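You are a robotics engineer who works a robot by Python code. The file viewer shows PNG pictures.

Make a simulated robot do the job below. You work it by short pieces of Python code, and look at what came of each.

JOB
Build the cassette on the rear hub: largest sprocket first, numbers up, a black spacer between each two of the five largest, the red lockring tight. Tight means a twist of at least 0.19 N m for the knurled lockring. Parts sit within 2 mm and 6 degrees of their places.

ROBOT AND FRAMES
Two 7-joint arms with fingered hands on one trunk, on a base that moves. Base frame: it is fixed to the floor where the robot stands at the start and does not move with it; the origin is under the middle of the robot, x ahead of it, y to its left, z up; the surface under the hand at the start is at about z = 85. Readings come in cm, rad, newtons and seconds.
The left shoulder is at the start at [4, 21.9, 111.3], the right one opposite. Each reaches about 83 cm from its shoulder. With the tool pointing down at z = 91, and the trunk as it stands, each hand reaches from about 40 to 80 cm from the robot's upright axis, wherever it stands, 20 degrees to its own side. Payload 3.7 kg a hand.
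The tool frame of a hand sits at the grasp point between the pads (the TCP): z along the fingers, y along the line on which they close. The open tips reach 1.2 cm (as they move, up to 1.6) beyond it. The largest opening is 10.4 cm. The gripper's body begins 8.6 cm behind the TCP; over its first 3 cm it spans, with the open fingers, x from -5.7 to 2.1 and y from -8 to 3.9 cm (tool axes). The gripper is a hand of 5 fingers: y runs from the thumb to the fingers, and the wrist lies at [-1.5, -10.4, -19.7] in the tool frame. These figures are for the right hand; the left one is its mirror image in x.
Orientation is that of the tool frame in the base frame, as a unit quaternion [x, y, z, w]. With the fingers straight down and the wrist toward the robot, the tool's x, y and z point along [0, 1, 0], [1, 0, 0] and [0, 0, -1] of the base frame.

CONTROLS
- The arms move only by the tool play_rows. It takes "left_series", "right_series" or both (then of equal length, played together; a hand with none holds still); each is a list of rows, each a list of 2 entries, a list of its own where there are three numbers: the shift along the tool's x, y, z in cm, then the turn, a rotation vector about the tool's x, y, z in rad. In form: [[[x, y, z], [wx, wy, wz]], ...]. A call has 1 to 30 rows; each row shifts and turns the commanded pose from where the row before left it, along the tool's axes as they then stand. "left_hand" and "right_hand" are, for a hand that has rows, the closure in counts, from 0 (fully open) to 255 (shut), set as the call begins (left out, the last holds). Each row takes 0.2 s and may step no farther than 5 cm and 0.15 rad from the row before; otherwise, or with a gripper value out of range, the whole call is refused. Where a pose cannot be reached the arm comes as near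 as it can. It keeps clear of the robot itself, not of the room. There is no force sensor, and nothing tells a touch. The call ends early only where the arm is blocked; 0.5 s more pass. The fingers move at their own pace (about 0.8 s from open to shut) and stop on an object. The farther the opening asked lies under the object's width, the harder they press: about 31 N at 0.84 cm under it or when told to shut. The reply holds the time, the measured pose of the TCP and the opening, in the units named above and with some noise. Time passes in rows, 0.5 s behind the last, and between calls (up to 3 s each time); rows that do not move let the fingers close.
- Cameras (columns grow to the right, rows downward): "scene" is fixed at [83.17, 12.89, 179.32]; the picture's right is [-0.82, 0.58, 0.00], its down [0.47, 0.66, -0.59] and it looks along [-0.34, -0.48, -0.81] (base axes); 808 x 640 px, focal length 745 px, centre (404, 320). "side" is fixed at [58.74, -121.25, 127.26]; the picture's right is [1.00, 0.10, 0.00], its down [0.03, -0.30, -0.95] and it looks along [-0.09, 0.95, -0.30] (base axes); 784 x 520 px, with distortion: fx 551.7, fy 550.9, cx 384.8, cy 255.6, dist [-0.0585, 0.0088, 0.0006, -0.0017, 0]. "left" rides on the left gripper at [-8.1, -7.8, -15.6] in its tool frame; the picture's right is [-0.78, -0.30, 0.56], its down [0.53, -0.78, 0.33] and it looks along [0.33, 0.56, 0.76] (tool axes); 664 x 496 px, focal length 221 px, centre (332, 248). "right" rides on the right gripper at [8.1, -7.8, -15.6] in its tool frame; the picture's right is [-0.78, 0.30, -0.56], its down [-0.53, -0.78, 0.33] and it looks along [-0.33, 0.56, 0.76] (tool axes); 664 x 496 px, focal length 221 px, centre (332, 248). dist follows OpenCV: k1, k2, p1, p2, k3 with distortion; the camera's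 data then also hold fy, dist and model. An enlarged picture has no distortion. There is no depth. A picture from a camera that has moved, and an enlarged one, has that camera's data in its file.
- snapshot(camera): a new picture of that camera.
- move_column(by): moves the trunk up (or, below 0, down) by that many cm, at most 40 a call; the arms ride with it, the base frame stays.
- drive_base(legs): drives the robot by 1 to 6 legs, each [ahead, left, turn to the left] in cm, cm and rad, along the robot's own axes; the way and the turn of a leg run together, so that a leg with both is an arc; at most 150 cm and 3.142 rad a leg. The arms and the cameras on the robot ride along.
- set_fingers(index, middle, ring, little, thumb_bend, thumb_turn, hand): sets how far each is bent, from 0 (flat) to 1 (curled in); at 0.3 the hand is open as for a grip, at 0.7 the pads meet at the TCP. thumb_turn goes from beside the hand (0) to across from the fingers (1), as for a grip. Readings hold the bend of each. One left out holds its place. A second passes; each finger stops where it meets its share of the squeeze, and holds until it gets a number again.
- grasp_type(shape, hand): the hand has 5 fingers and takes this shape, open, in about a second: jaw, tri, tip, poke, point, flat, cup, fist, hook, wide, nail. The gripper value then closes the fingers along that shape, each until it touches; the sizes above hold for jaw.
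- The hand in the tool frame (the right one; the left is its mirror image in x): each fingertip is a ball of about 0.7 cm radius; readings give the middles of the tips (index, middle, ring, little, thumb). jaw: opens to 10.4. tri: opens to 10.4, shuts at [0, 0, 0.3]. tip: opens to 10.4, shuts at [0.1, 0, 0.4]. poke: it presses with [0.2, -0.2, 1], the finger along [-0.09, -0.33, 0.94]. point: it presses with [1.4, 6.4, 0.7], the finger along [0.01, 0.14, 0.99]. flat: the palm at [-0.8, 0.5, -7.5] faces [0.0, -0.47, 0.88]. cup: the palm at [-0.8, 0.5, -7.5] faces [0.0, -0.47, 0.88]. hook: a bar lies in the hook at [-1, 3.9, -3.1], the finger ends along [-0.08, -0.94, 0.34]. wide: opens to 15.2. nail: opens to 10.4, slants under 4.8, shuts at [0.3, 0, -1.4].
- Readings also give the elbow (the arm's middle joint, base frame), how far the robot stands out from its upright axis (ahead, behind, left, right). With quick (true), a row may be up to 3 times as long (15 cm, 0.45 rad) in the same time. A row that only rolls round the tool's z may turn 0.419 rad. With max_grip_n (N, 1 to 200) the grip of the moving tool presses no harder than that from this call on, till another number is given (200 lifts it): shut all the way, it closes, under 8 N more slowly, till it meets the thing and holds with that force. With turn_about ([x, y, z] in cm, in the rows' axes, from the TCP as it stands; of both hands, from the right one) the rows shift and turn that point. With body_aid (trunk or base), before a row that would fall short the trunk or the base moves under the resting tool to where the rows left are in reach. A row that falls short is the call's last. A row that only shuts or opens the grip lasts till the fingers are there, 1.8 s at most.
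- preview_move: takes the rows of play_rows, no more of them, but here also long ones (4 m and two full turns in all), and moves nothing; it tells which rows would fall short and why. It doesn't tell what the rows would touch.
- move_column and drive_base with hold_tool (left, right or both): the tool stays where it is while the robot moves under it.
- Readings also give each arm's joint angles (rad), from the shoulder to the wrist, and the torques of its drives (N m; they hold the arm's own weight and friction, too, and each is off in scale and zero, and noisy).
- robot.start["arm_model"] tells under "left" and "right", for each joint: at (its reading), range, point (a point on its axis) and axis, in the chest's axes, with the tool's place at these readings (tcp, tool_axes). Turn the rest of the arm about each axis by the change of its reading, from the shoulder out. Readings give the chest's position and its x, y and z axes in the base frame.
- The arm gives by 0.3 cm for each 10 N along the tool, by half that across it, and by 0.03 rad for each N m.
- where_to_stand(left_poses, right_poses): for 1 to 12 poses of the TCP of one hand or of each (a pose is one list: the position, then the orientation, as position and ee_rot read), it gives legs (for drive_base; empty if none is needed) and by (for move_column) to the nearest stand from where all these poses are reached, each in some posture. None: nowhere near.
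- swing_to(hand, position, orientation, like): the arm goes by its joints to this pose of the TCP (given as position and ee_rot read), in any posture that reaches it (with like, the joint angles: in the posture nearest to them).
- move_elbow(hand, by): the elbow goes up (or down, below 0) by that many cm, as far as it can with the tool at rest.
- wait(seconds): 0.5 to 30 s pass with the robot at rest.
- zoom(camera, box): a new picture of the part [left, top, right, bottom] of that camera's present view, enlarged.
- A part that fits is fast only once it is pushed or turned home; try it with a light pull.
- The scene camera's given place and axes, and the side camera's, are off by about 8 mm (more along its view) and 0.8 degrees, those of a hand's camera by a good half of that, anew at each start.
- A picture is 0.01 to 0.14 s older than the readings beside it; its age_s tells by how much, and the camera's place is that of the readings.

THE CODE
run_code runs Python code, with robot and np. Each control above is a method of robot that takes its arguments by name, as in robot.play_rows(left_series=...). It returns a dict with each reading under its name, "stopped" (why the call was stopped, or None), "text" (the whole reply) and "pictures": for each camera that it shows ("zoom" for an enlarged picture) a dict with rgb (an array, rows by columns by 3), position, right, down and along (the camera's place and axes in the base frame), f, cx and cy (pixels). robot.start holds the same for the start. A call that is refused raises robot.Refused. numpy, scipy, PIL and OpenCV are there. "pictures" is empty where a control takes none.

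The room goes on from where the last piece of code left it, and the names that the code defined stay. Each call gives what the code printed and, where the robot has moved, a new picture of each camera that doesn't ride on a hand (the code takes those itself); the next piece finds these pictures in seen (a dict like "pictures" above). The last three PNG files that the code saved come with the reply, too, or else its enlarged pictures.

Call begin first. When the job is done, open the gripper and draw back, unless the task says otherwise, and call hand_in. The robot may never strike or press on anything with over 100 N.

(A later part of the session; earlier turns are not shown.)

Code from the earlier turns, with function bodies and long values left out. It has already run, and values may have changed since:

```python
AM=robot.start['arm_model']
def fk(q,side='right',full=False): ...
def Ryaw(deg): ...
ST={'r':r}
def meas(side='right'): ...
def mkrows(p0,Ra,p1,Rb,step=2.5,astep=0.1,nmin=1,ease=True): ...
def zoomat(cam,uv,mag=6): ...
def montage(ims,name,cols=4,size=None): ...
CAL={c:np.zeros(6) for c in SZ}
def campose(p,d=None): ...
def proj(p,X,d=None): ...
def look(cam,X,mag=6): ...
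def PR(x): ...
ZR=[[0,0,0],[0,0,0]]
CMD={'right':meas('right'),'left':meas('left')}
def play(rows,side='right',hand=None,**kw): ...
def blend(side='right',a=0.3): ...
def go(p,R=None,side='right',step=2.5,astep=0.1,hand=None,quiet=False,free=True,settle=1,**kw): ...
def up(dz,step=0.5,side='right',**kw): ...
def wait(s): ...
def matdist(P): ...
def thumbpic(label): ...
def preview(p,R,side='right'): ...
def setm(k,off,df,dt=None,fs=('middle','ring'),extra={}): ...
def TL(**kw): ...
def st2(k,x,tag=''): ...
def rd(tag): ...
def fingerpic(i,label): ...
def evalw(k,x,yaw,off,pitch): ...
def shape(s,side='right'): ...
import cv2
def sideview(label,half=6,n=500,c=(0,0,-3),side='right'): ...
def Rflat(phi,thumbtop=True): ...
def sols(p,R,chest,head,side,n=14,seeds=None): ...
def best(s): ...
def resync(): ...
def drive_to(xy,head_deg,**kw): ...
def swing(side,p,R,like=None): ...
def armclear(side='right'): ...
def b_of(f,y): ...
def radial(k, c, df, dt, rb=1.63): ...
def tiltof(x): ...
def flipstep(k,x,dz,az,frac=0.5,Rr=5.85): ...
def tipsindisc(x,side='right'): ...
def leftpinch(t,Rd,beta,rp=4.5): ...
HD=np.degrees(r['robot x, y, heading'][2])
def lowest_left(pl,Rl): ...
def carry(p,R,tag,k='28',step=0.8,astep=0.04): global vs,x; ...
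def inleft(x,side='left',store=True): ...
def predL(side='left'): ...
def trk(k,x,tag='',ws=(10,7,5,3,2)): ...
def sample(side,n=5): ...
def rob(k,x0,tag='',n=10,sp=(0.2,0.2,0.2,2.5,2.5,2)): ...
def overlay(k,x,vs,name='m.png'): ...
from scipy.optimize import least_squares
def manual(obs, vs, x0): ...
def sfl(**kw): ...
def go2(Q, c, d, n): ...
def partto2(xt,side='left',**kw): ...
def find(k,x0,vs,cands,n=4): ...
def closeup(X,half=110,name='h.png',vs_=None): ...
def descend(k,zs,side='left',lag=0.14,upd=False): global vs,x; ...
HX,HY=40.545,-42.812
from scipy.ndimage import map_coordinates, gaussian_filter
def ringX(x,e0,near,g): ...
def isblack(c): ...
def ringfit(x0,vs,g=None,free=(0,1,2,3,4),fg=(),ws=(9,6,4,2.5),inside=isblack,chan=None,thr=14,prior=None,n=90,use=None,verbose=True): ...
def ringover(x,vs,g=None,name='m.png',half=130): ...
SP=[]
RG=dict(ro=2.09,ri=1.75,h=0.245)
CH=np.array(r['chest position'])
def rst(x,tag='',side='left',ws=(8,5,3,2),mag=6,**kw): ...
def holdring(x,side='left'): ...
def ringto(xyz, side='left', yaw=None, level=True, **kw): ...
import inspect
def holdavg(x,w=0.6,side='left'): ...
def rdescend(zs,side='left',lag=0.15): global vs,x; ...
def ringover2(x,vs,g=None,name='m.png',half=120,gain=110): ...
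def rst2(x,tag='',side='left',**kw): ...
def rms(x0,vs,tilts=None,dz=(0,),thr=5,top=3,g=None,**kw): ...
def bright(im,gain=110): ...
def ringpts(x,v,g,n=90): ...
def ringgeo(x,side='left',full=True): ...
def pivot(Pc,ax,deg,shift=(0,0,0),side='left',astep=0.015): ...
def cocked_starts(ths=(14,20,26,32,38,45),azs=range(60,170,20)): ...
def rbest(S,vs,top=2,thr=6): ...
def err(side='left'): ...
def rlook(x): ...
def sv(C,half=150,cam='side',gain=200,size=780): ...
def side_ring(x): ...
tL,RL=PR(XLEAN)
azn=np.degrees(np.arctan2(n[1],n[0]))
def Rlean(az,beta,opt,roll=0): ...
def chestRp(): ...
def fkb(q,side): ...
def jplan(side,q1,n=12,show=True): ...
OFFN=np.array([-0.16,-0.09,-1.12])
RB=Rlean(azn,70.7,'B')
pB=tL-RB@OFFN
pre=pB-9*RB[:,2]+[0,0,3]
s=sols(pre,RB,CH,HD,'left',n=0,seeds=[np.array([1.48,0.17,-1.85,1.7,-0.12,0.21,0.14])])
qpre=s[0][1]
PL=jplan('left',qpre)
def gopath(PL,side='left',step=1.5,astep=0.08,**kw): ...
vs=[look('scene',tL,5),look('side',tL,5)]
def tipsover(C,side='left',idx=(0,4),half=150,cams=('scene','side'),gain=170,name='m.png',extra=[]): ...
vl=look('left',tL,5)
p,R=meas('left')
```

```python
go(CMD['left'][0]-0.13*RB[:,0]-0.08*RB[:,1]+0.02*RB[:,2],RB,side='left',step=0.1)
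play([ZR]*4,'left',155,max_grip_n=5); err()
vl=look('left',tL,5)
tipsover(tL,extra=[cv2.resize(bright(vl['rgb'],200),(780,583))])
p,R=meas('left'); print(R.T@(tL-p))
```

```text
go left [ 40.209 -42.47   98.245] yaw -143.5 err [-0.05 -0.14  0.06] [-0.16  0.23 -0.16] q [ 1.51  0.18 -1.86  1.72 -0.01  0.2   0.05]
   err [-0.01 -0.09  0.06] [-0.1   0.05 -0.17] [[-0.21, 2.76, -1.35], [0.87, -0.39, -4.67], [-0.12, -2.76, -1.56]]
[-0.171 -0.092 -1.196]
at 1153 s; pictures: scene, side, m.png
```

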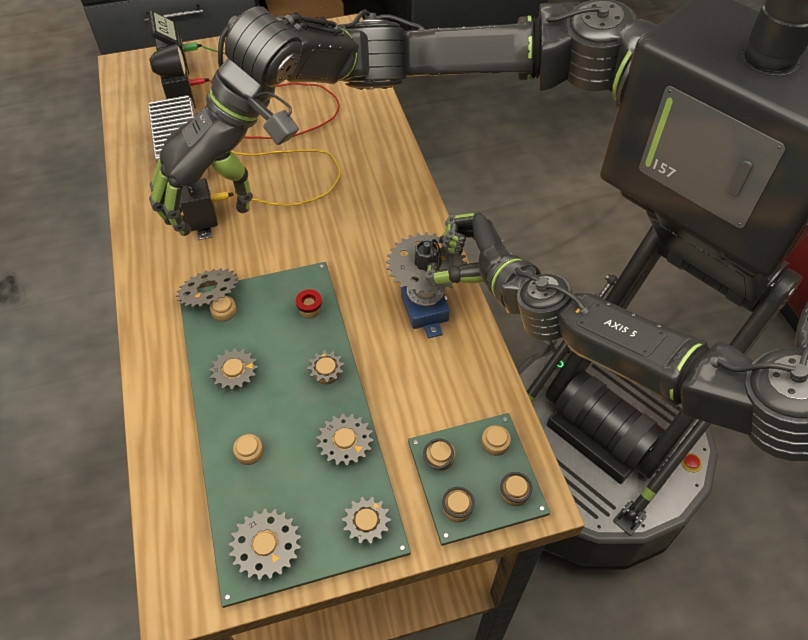

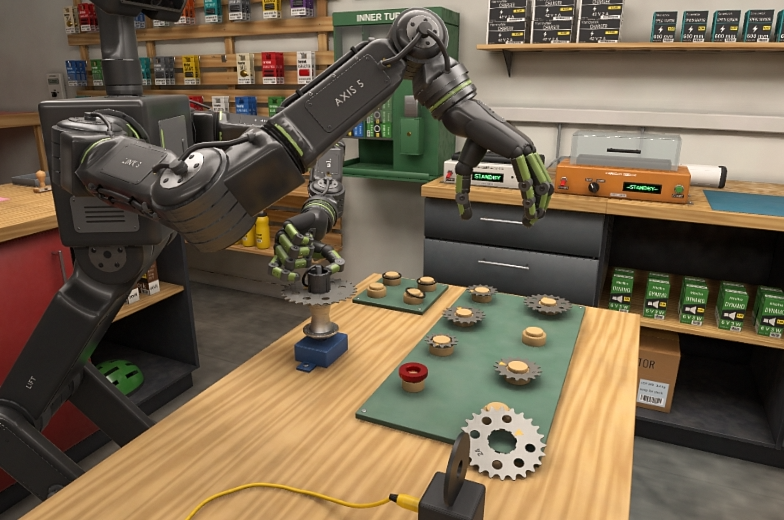

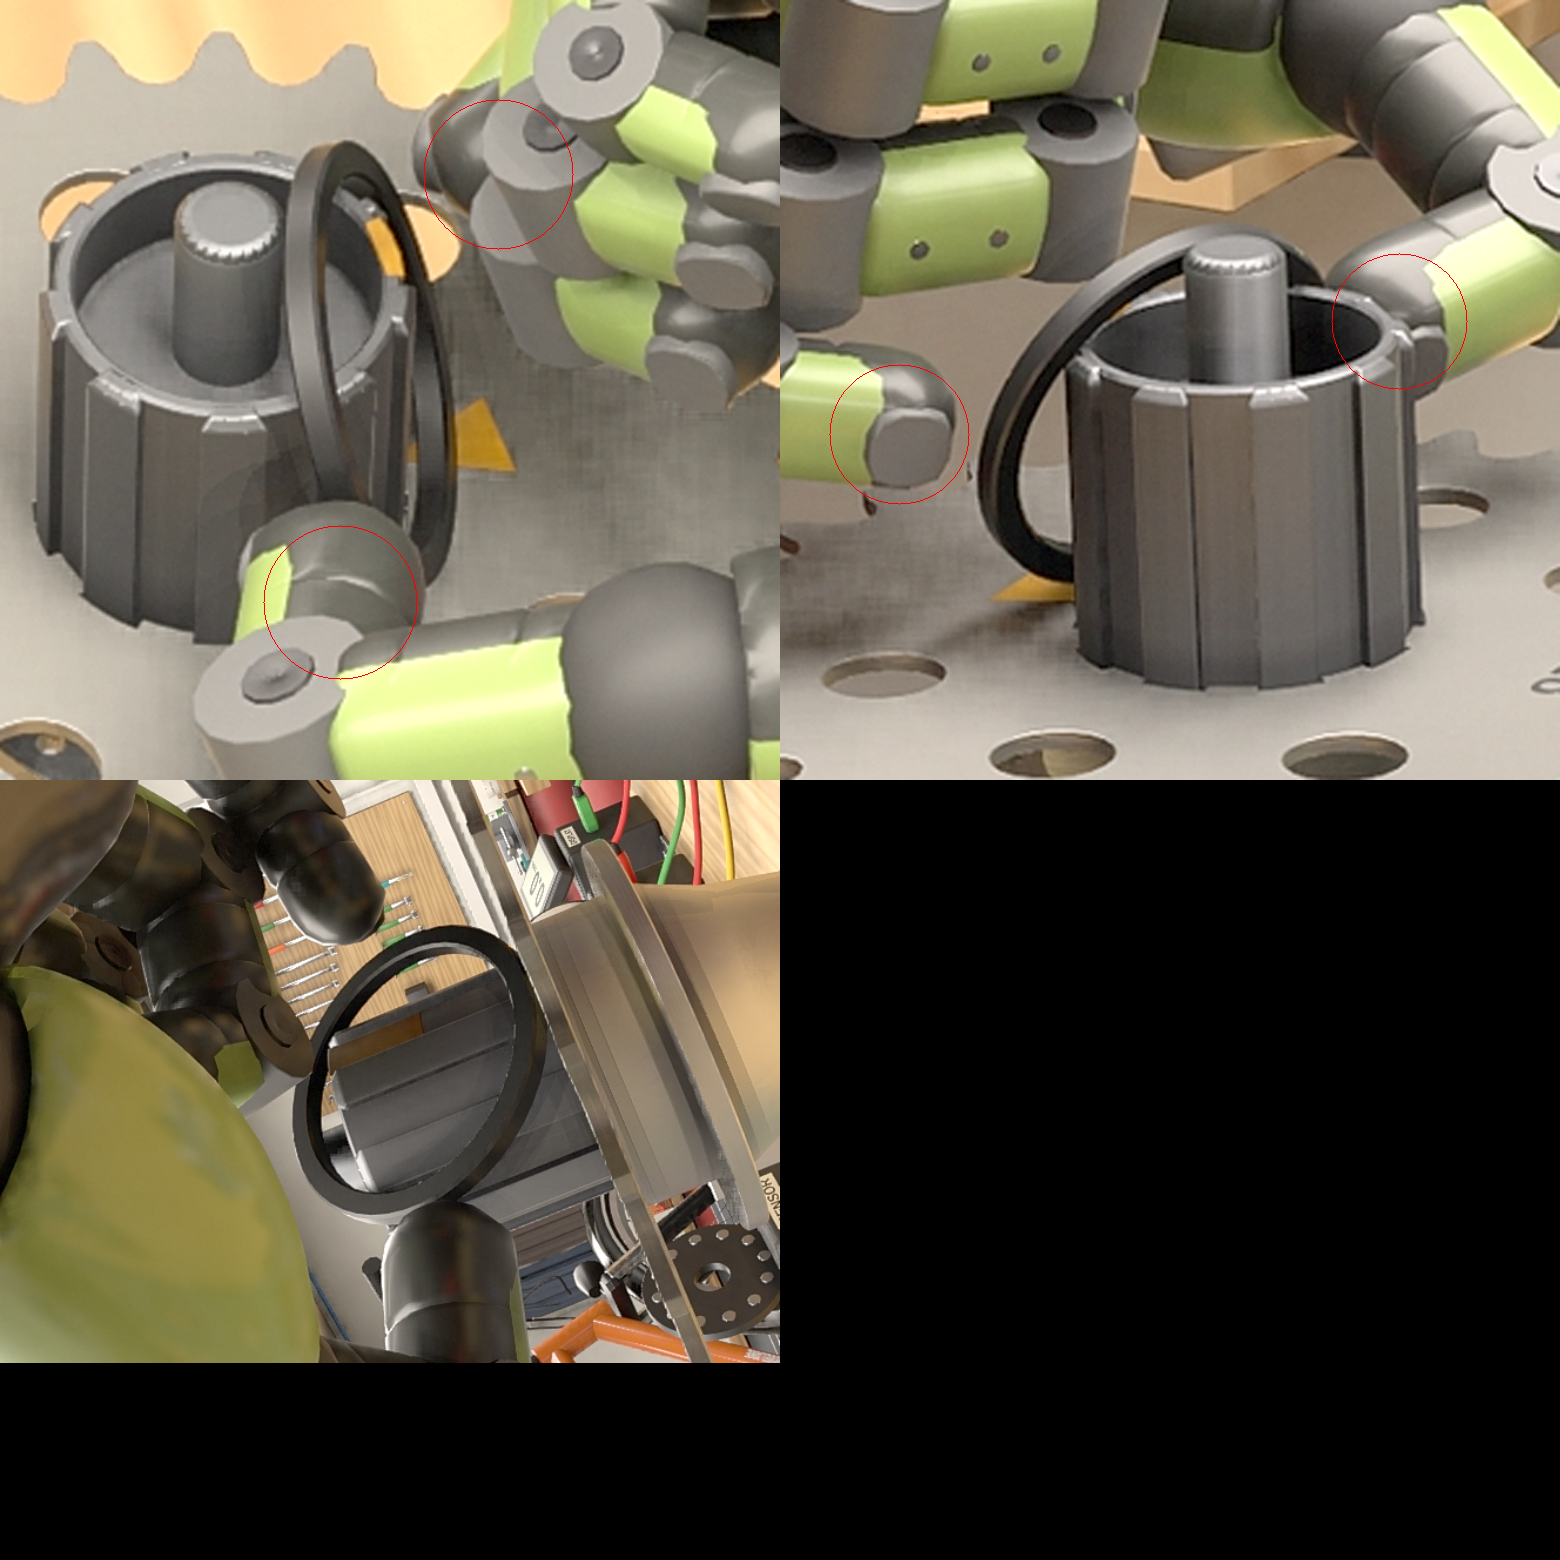

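```python
play([ZR]*4,'left',135)
go(CMD['left'][0]-2.5*RB[:,2],RB,side='left',step=0.4,quiet=True)
go(pre,RB,side='left',step=1.0,quiet=True)
vs=[look('scene',[HX-1,HY+1.3,98.6],6),look('side',[HX-1,HY+1.3,98.6],6)]
def leanstarts(azs,ths=(70,),As=(1.57,)):
    return [[HX+a*np.cos(np.radians(az)),HY+a*np.sin(np.radians(az)),98.55,-th*np.sin(np.radians(az)),th*np.cos(np.radians(az)),0] for th in ths for az in azs for a in As]
XLEAN=rbest(leanstarts(range(126,160,5)),vs); ringgeo(XLEAN,full=False); ringover2(XLEAN,vs,half=170,name='a.png')
gopath(PL[:-1][::-1]+[(np.array([50,-24,100.]),Ryaw(-10))])
x=np.r_[SP[2][:3],0,0,0]; Rn=Ryaw(0)
play([ZR]*2,'left',142)
go(x[:3]-Rn@OFFN+[0,0,3],Rn,side='left',step=1.5,quiet=True)
go(x[:3]-Rn@OFFN,Rn,side='left',step=0.4,quiet=True); err()
C=x[:3]+[0,0,0.3]; ims=[sv(C,130)]; REFV=[look('left',x[:3],5)]; REFP=[meas('left')]
montage(ims,'m.png',cols=2)
```

```text
[79, 82] [ 39.41 -41.9   98.57 -45.08 -53.39]
    [79, 82] [ 39.41 -41.9   98.57 -45.08 -53.39]
  tilt 69.9 low az 140 [-1.14  0.92 -0.99]  tips r [10.79 13.09 10.69] az [145. 126. 111.] z [5.07 7.15 5.06]
q [1.623, 0.232, -1.566, 1.728, 1.021, -1.325, 1.22] [30.53, 7.44, 119.64] [0.77, -25.74, 117.95]
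   err [-0.06 -0.09  0.11] [-0.06 -0.05 -0.1 ] [[-0.14, 3.16, -1.29], [0.87, -0.39, -4.67], [-0.16, -3.21, -1.31]]
   err [ 0.08 -0.07  0.03] [ 0.17 -0.17  0.11] [[-0.13, 3.09, -1.38], [0.87, -0.39, -4.67], [-0.05, -3.07, -1.55]]
at 1173 s; pictures: scene, side, a.png, m.png
```

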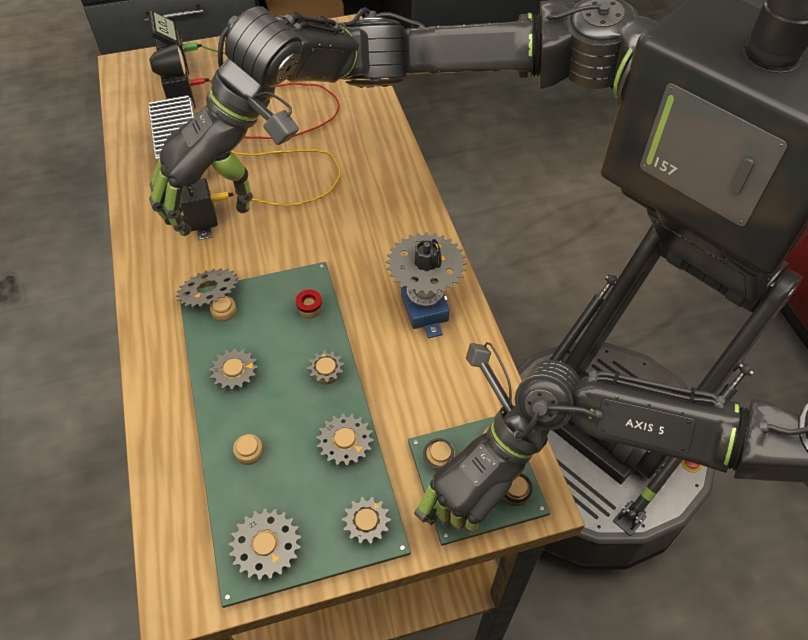

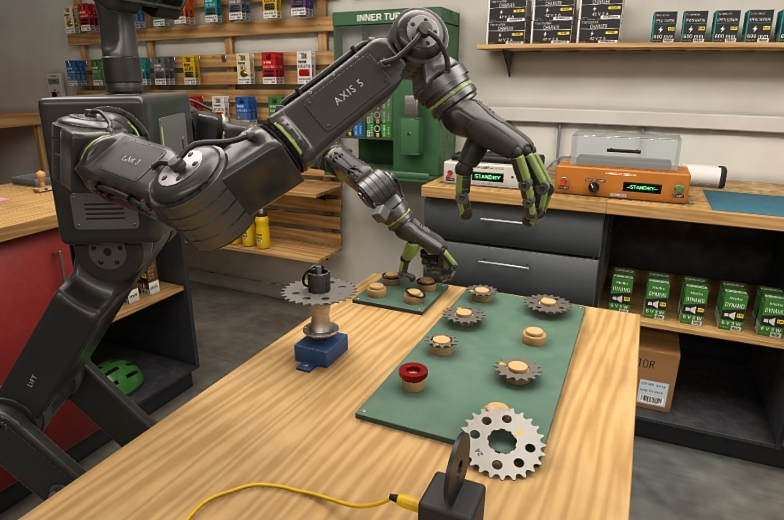

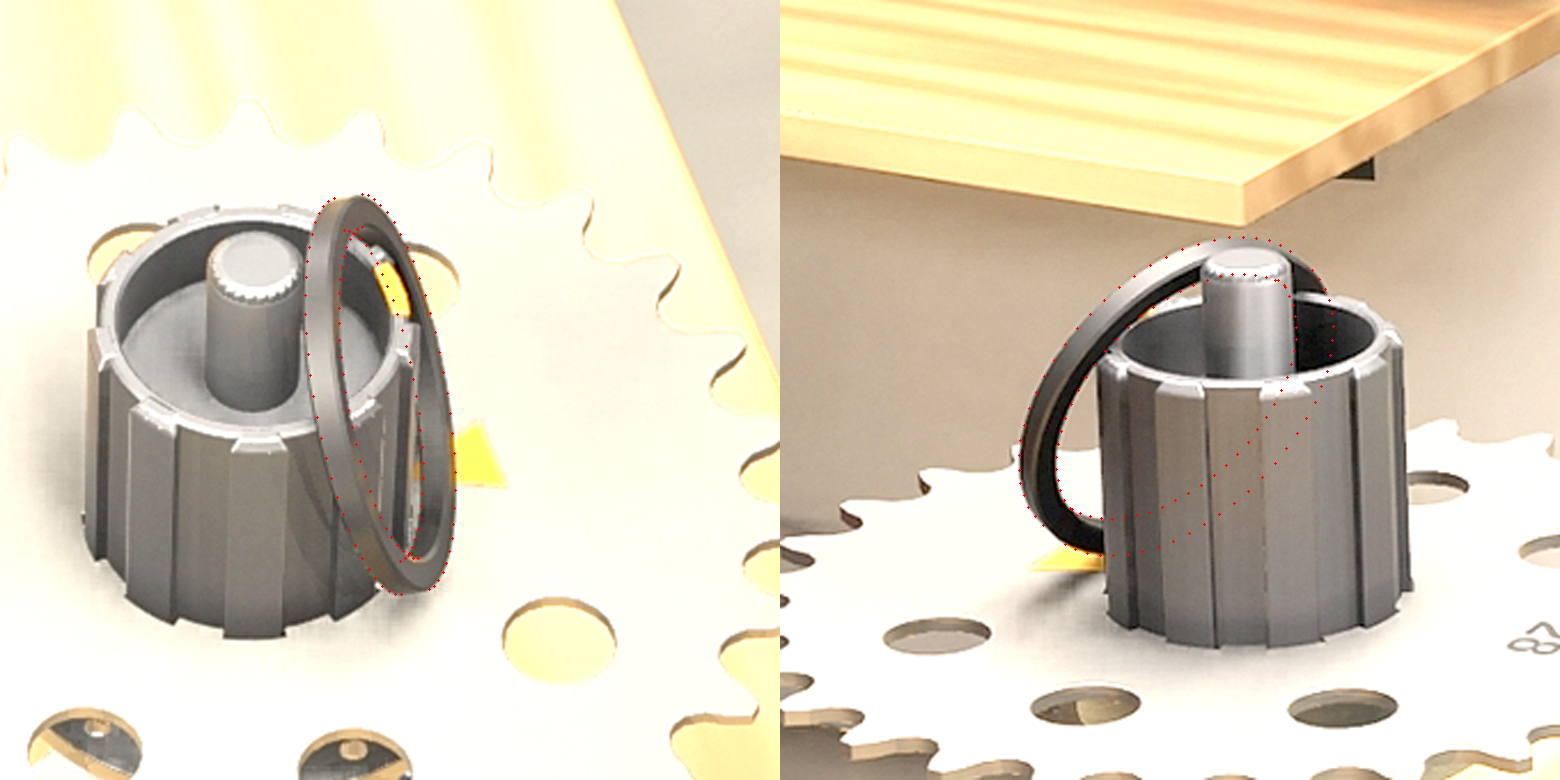

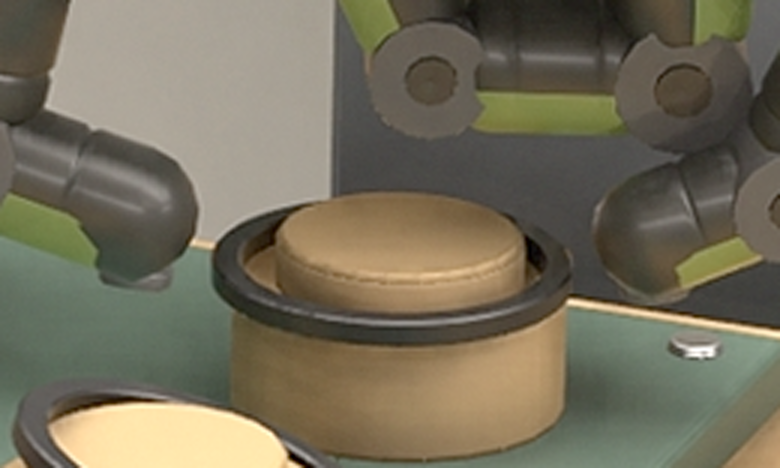

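```python
play([ZR]*6,'left',255,max_grip_n=5); err(); ims.append(sv(C,130))
up(0.9,step=0.2,side='left',quiet=True); wait(1); err(); ims.append(sv(C+[0,0,0.8],130))
montage(ims,'m.png',cols=2)
v=REFV[0]; p,R=REFP[0]
print({k:v[k] for k in v if k not in('rgb','_g')}); print(R.T@(np.array(v['position'])-p),R.T@v['right'],R.T@v['down'],R.T@v['along'])
```

```text
err [ 0.08 -0.09  0.04] [ 0.17 -0.17  0.11] [[-0.19, 2.55, -1.29], [0.89, -0.31, -5.68], [-0.2, -2.71, -1.39]]
   err [ 0.03 -0.05 -0.07] [ 0.17 -0.12  0.08] [[-0.19, 2.55, -1.29], [0.87, -0.16, -5.62], [-0.2, -2.71, -1.39]]
{'position': array([ 48.88, -21.87, 102.34]), 'right': array([-0.291, -0.775, -0.562]), 'down': array([-0.779,  0.532, -0.332]), 'along': array([ 0.556,  0.341, -0.758]), 'f': 1103.2, 'cx': 359.5, 'cy': 50.8, 'age_s': 0.092, 'cam': 'left'}
[ -8.172  -7.767 -15.638] [-0.776 -0.295  0.557] [ 0.533 -0.779  0.331] [0.336 0.554 0.762]
at 1177 s; pictures: scene, side, m.png
```

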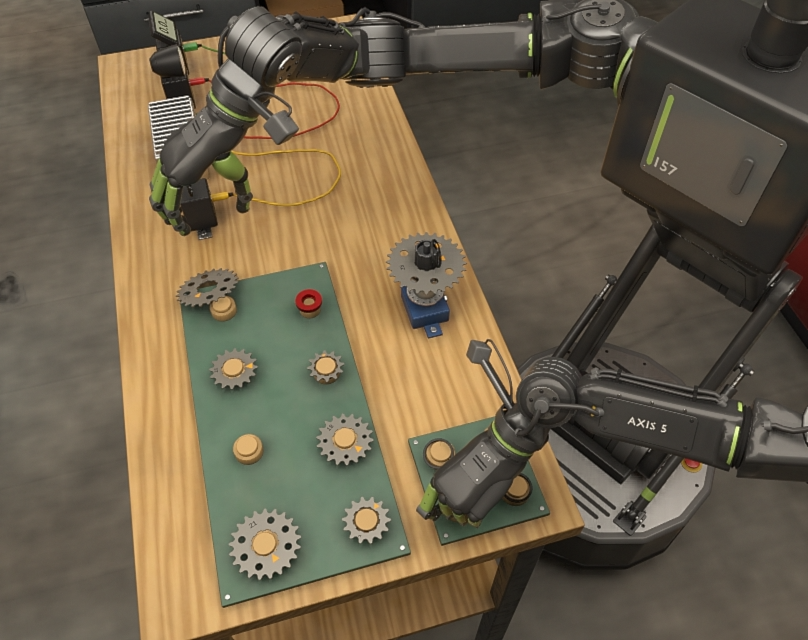

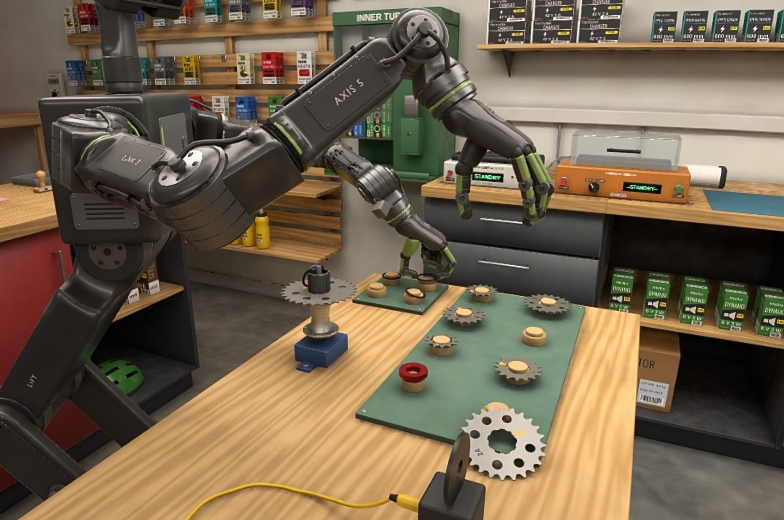

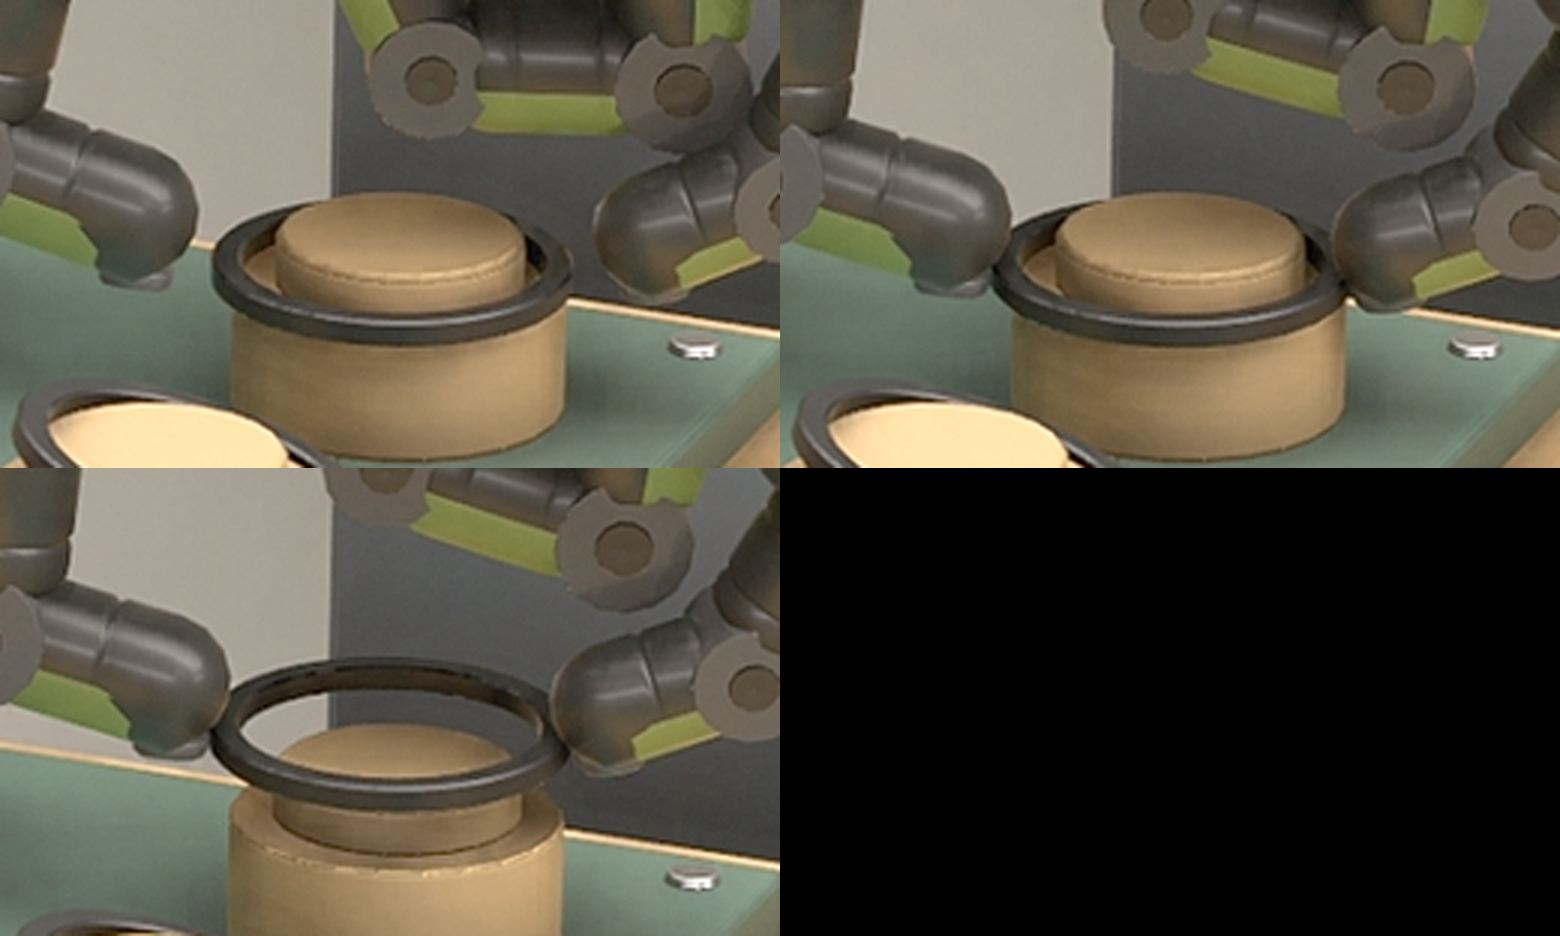

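```python
FL=np.diag([1.,-1,-1])
CAMT={'left':(np.array([-8.13,-7.78,-15.62]),np.array([[-0.776,-0.295,0.557],[0.533,-0.779,0.331],[0.336,0.554,0.762]]))}
CAMT['right']=(CAMT['left'][0]*[-1,1,1],np.array([[-0.776,0.295,-0.557],[-0.533,-0.779,0.331],[-0.336,0.554,0.762]]))
def hview(side='left',c=(0,0,-1),mag=6):
    pos,A=CAMT[side]; d=A@(np.array(c)-pos); uv=np.array([332+221*d[0]/d[2],248+221*d[1]/d[2]])
    v=zoomat(side,uv,mag); v=dict(v); v.update(position=FL@pos,right=FL@A[0],down=FL@A[1],along=FL@A[2],cam='tool'); return v
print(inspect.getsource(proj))
def hring(x0,side='left',g=None,thr=8,tag='',save_='h.png',starts=((0,0,0),(.2,0,0),(-.2,0,0),(0,.2,0),(0,-.2,0),(0,.3,-.3),(0,-.3,.3)),prior=[.3,.3,.3,.03,.03],**kw):
    v=hview(side,FL@np.array(x0[:3])); out=[]
    for s in starts:
        xs=np.array(x0[:5],float); xs[:3]+=s
        xx,g_,inl=ringfit(xs,[v],g=g,ws=(14,9,5,3,2),thr=thr,verbose=False,prior=prior,**kw); out.append((inl[0],xx))
    out.sort(key=lambda t:-t[0]); xx=out[0][1]
    print(tag,'hand: tool',np.round(FL@xx[:3],2),'tilt',np.round(xx[3:5],1),'inl',out[0][0])
    if save_: ringover2(xx,[v],g=g,name=save_,half=200,gain=190)
    return xx,v
xh,vh=hring(np.r_[FL@OFFN,0,0]); xh2,vh=hring(xh)
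xs=side_ring(np.r_[SP[2][:3]+[0,0,0.85],0,0,0]); p,R=meas('left'); print(R.T@(xs[:3]-p))
```

```text
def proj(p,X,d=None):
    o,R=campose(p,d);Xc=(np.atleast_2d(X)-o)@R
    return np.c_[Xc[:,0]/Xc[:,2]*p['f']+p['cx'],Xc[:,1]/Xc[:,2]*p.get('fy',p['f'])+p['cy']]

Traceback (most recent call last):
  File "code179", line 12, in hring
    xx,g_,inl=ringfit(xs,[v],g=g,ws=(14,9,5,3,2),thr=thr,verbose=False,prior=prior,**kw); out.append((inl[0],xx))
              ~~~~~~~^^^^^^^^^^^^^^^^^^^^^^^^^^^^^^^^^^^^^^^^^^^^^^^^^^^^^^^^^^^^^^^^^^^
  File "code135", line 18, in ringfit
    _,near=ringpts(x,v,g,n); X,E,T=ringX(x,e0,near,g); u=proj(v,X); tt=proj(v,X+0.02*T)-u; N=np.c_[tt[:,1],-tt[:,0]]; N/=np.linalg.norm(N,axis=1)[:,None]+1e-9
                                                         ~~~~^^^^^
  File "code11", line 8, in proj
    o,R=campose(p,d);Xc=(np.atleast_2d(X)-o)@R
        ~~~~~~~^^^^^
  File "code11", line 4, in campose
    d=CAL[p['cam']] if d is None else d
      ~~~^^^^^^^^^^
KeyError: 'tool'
at 1177 s; pictures: 2168_zoom.png
```

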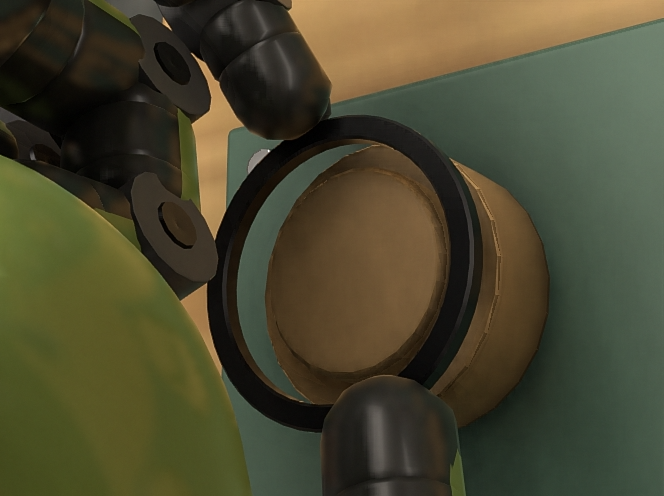

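```python
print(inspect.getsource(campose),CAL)
CAL['tool']=np.zeros_like(np.array(CAL['scene']))
xh,vh=hring(np.r_[FL@OFFN,0,0]); xh2,vh=hring(xh)
xs=side_ring(np.r_[SP[2][:3]+[0,0,0.85],0,0,0]); p,R=meas('left'); print(R.T@(xs[:3]-p))
```

```text
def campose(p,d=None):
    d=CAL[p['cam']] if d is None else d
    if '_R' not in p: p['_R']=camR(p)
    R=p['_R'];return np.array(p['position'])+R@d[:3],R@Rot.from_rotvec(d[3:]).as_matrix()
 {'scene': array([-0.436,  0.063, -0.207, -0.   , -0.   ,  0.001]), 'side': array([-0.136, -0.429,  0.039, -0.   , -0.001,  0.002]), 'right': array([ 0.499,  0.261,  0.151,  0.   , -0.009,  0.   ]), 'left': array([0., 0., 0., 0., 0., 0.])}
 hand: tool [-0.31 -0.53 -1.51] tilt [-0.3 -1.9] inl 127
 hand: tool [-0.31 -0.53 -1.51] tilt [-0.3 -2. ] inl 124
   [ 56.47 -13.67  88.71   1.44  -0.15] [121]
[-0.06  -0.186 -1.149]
at 1177 s; pictures: h.png
```

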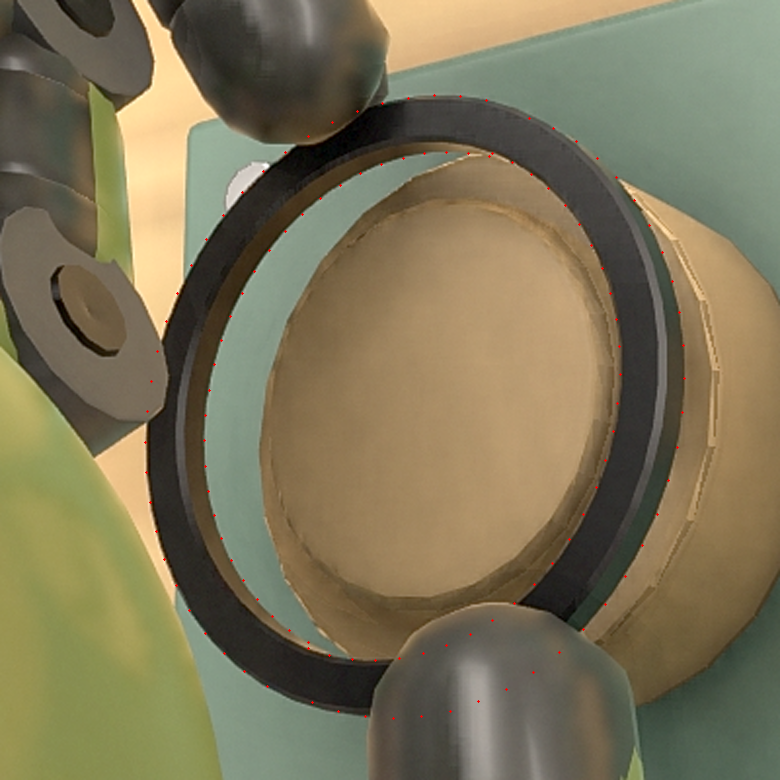

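```python
HREF=xh2.copy()
up(-0.86,step=0.2,side='left',quiet=True)
play([ZR]*4,'left',142); up(3,step=0.6,side='left',quiet=True)
go(np.array([50,-24,100]),Ryaw(-10),side='left',step=1.5,quiet=True)
x,vs=rst(np.r_[SP[2][:3],0,0,0],'sp2'); SP[2]=x[:3].copy()
tL,RL=PR(XLEAN); n=RL[:,2]; azn=np.degrees(np.arctan2(n[1],n[0])); bet=np.degrees(np.arccos(n[2]))
RB=Rlean(azn,bet,'B'); pB=tL-RB@OFFN; pre=pB-9*RB[:,2]+[0,0,3]
s=sols(pre,RB,CH,HD,'left',n=0,seeds=[qpre]); qpre=s[0][1]; print(pre,qpre,s[0][0])
PL=jplan('left',qpre,show=False); print(np.round([a[0] for a in PL],1).tolist())
gopath(PL[:-1]+[(pre,RB)])
go(pB-1.0*RB[:,2],RB,side='left',step=0.7)
p,R=meas('left'); print(R.T@(tL-p))
xh,vh=hring(HREF+[0,0,-1,0,0,0],thr=5)
print('diff',FL@(xh[:3]-HREF[:3]))
```

```text
sp2 [ 56.38 -13.54  87.86   0.3   -0.13] inl [156, 89] tool [11.39  4.51 12.16] r [11.41 11.48 13.68] n [13.83 17.09 13.8 ]
[ 33.739 -37.226 104.435] [ 1.689  0.327 -1.877  2.233 -0.028 -0.332  0.266] 0.27980374447474565
[[50.2, -24.8, 100.6], [50.4, -25.9, 101.0], [50.4, -27.2, 101.5], [49.9, -28.5, 102.0], [49.2, -29.9, 102.5], [48.0, -31.3, 103.0], [46.5, -32.6, 103.4], [44.6, -34.0, 103.7], [42.4, -35.1, 103.9], [39.9, -36.1, 104.0], [37.0, -36.9, 104.0], [33.9, -37.5, 103.9]]
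q [1.682, 0.346, -1.864, 2.255, -0.002, -0.34, 0.236] [28.93, 10.99, 120.6] [0.74, -25.74, 117.67]
   err [-0.08  0.03 -0.02] [-0.05  0.13  0.09] [[-0.01, 3.01, -1.48], [0.9, -0.4, -4.74], [-0.09, -3.06, -1.44]]
go left [ 39.479 -42.072  98.683] yaw -130.2 err [0.04 0.   0.11] [-0.13  0.31  0.05] q [ 1.5   0.18 -1.86  1.92 -0.08 -0.21  0.19]
[-0.271 -0.063 -0.111]
 hand: tool [-0.33 -0.52 -0.23] tilt [-0.8  8.2] inl 67
diff [-0.023  0.01   1.283]
at 1196 s; pictures: scene, side, h.png
```

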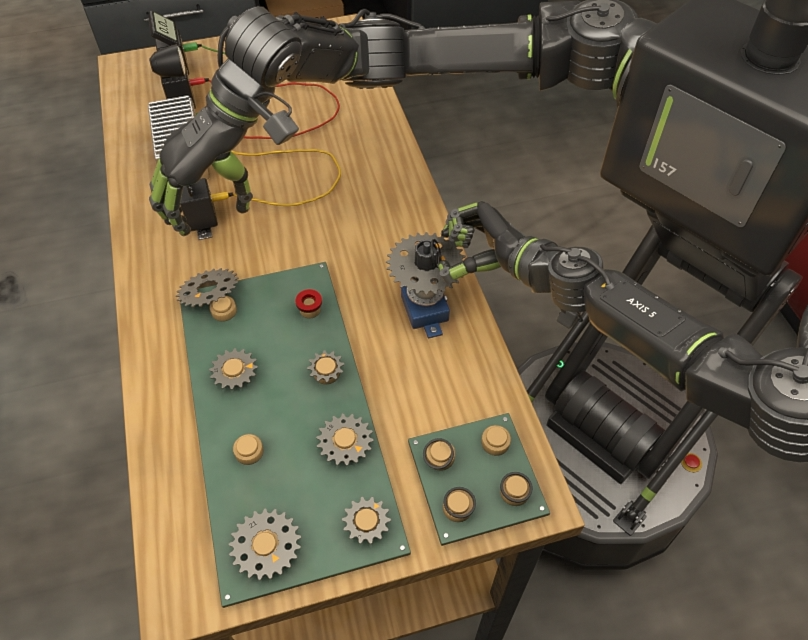

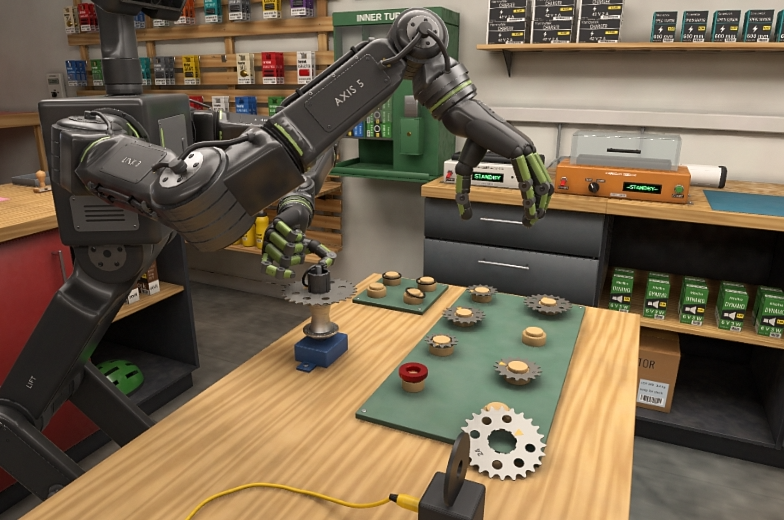

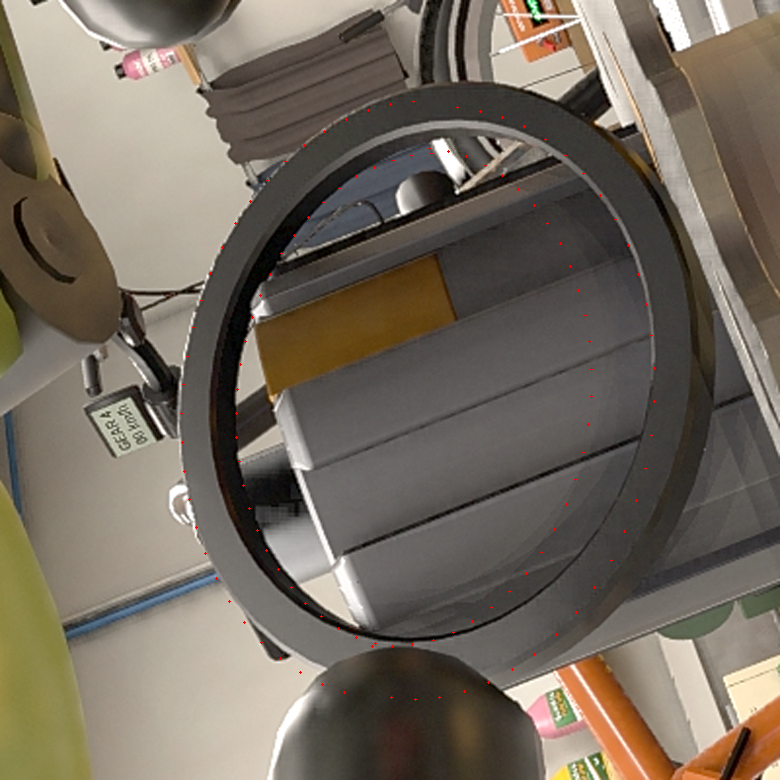

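```python
def manring(x0,v,outer,inner,c,half,g=None,prior=(.1,.1,.1,.5,.5)):
    g=g or RG; o=np.maximum(c-half,0); S=780/(2*half); conv=lambda P:(np.array(P,float)+0.5)/S-0.5+o
    Po,Pi=conv(outer),conv(inner); n=720; a=np.linspace(0,2*np.pi,n,endpoint=False); e0=np.c_[np.cos(a),np.sin(a),0*a]
    def res(z):
        _,near=ringpts(z,v,g,n); u=proj(v,ringX(z,e0,near,g)[0]); r=[]
        for P,U in ((Po,u[:n]),(Pi,u[n:])):
            d=np.linalg.norm(P[:,None]-U[None],axis=2); j=d.argmin(1); t=U[(j+1)%n]-U[j]; t/=np.linalg.norm(t,axis=1)[:,None]; r.append(np.cross(t,P-U[j]))
        return np.r_[np.concatenate(r),(z-np.array(x0[:5]))*prior]
    s=least_squares(res,np.array(x0[:5],float),loss='soft_l1',x_scale=[.1,.1,.1,2,2]); print('rms',np.sqrt(np.mean(s.fun[:-5]**2)).round(2)); return np.r_[s.x,0]
def edgefit(x0,vs,g=None,ws=(4,3,2),prior=(.3,.3,.3,.3,.3),n=120,thr=4,free=(0,1,2,3,4)):
    g=g or RG; x=np.array(x0[:5],float); a=np.linspace(0,2*np.pi,n,endpoint=False); e0=np.c_[np.cos(a),np.sin(a),0*a]; free=list(free)
    for v in vs:
        if '_g' not in v: v['_g']=gaussian_filter(v['rgb'].astype(np.float32),(0.6,0.6,0))
    for w in ws:
        O=[]
        for v in vs:
            _,near=ringpts(x,v,g,n); X,E,T=ringX(x,e0,near,g); u=proj(v,X); tt=proj(v,X+0.02*T)-u; N=np.c_[tt[:,1],-tt[:,0]]; N/=np.linalg.norm(N,axis=1)[:,None]+1e-9
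            s=np.arange(-w-2,w+2.01,0.5); Pp=u[:,None,:]+N[:,None,:]*s[None,:,None]
            C=np.sqrt(np.stack([map_coordinates(v['_g'][...,c],[Pp[...,1],Pp[...,0]],order=1,mode='nearest') for c in range(3)],-1).clip(0))*16
            G=np.abs(C[:,4:]-C[:,:-4]).mean(-1); ss=s[2:-2]; j=(G*np.exp(-0.5*(ss/w)**2)).argmax(1); i=np.arange(len(j)); jj=np.clip(j,1,len(ss)-2)
            good=(G[i,j]>thr)&(G[i,jj]>=G[i,jj-1])&(G[i,jj]>=G[i,jj+1]); den=G[i,jj-1]-2*G[i,jj]+G[i,jj+1]
            d=ss[jj]+0.5*np.clip(0.5*(G[i,jj-1]-G[i,jj+1])/np.where(abs(den)>1e-6,den,1),-1,1); O.append((v,near,good,N,u+N*d[:,None]))
        def res(z):
            xx=x.copy(); xx[free]=z
            return np.concatenate([((proj(v,ringX(xx,e0,near,g)[0])-q)*N).sum(1)[good] for v,near,good,N,q in O]+[(xx-np.array(x0[:5]))*prior])
        s_=least_squares(res,x[free],loss='cauchy',f_scale=max(0.6,w/5),x_scale=np.array([.1,.1,.1,2,2])[free]); x[free]=s_.x
    inl=[];k=0
    for o in O: m=o[2].sum(); inl.append(int((abs(s_.fun[k:k+m])<0.9).sum())); k+=m
    return np.r_[x,0],inl
c=proj(vh,xh[:3])[0].astype(int)
outer=[(181,430),(190,330),(215,262),(262,186),(330,125),(400,93),(470,82),(540,95),(610,135),(675,215),(710,320),(714,400),(190,510),(225,588),(270,638),(310,662)]
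inner=[(236,420),(245,345),(275,262),(330,190),(400,150),(520,145),(570,170),(620,230),(648,310),(650,380),(632,470),(590,545),(530,603),(460,632),(400,638),(340,620),(285,570),(250,505)]
xm=manring(HREF+[0,0,-1,0,0,0],vh,outer,inner,c,200); print(FL@xm[:3],xm[3:5],'diff',FL@(xm[:3]-HREF[:3]))
xe,inl=edgefit(xm,[vh]); print(FL@xe[:3],xe[3:5],inl,'diff',FL@(xe[:3]-HREF[:3]))
ringover2(xe,[vh],half=200,gain=190,name='h.png')
```

```text
rms 0.97
[-0.806 -0.746 -0.63 ] [-0.959 -0.471] diff [-0.499 -0.211  0.878]
[-0.865 -0.799 -0.764] [-0.186  0.108] [120] diff [-0.558 -0.264  0.745]
at 1196 s; pictures: h.png
```

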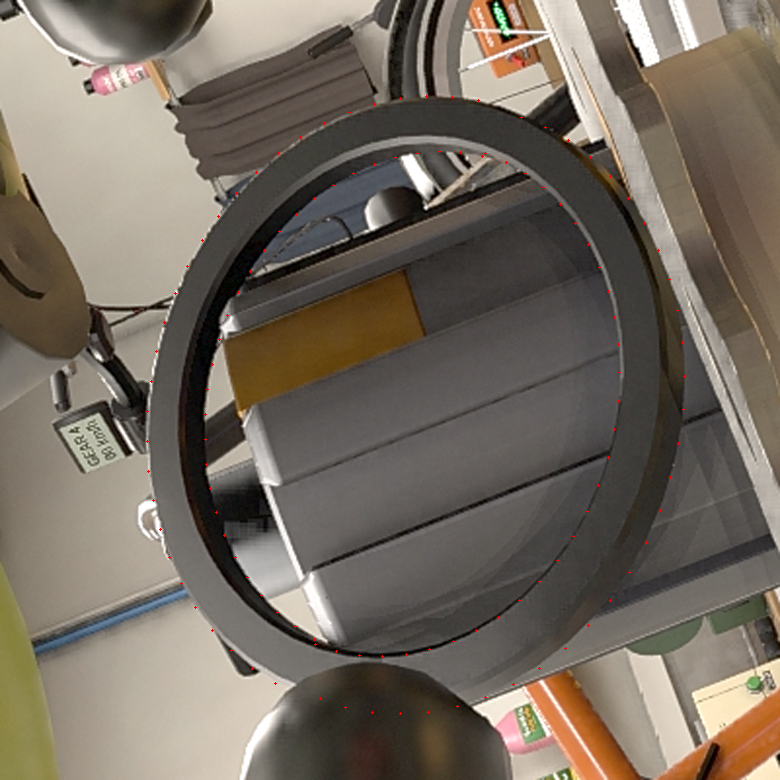

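```python
pos,A=CAMT['left']; vref=dict(REFV[0]); vref.pop('_R',None); vref.update(position=FL@pos,right=FL@A[0],down=FL@A[1],along=FL@A[2],cam='tool')
r1,_,inl=ringfit(HREF,[vref],ws=(14,9,5,3,2),thr=8,verbose=False,prior=[.3,.3,.3,.03,.03]); print('ref ringfit',FL@r1[:3],r1[3:5],inl)
r2,inl=edgefit(r1,[vref]); print('ref edgefit',FL@r2[:3],r2[3:5],inl)
print('diff',FL@(xe[:3]-r2[:3]))
go(CMD['left'][0]+RB@np.array([-0.4,-0.2,0.55]),RB,side='left',step=0.15)
p,R=meas('left'); print(R.T@(tL-p))
vh=hview('left',FL@HREF[:3]); xe2,inl=edgefit(np.r_[xe[:3]-FL@np.array([-0.4,-0.2,0.55]),xe[3:]],[vh],ws=(9,6,4,3,2)); print(FL@xe2[:3],xe2[3:5],inl,'diff',FL@(xe2[:3]-r2[:3]))
ringover2(xe2,[vh],half=200,gain=190,name='h.png')
tipsover(tL)
```

```text
ref ringfit [-0.282 -0.467 -1.479] [ 0.251 -0.434] [108]
ref edgefit [-0.277 -0.464 -1.467] [ 0.329 -0.47 ] [142]
diff [-0.588 -0.335  0.703]
go left [ 39.909 -42.163  98.15 ] yaw -130.2 err [ 0.05 -0.13  0.22] [-0.13  0.31  0.05] q [ 1.48  0.18 -1.86  1.89 -0.09 -0.19  0.18]
[-0.043  0.055 -0.705]
[-0.441 -0.564 -1.352] [-0.172  0.176] [110] diff [-0.164 -0.1    0.116]
at 1198 s; pictures: scene, side, h.png, m.png
```

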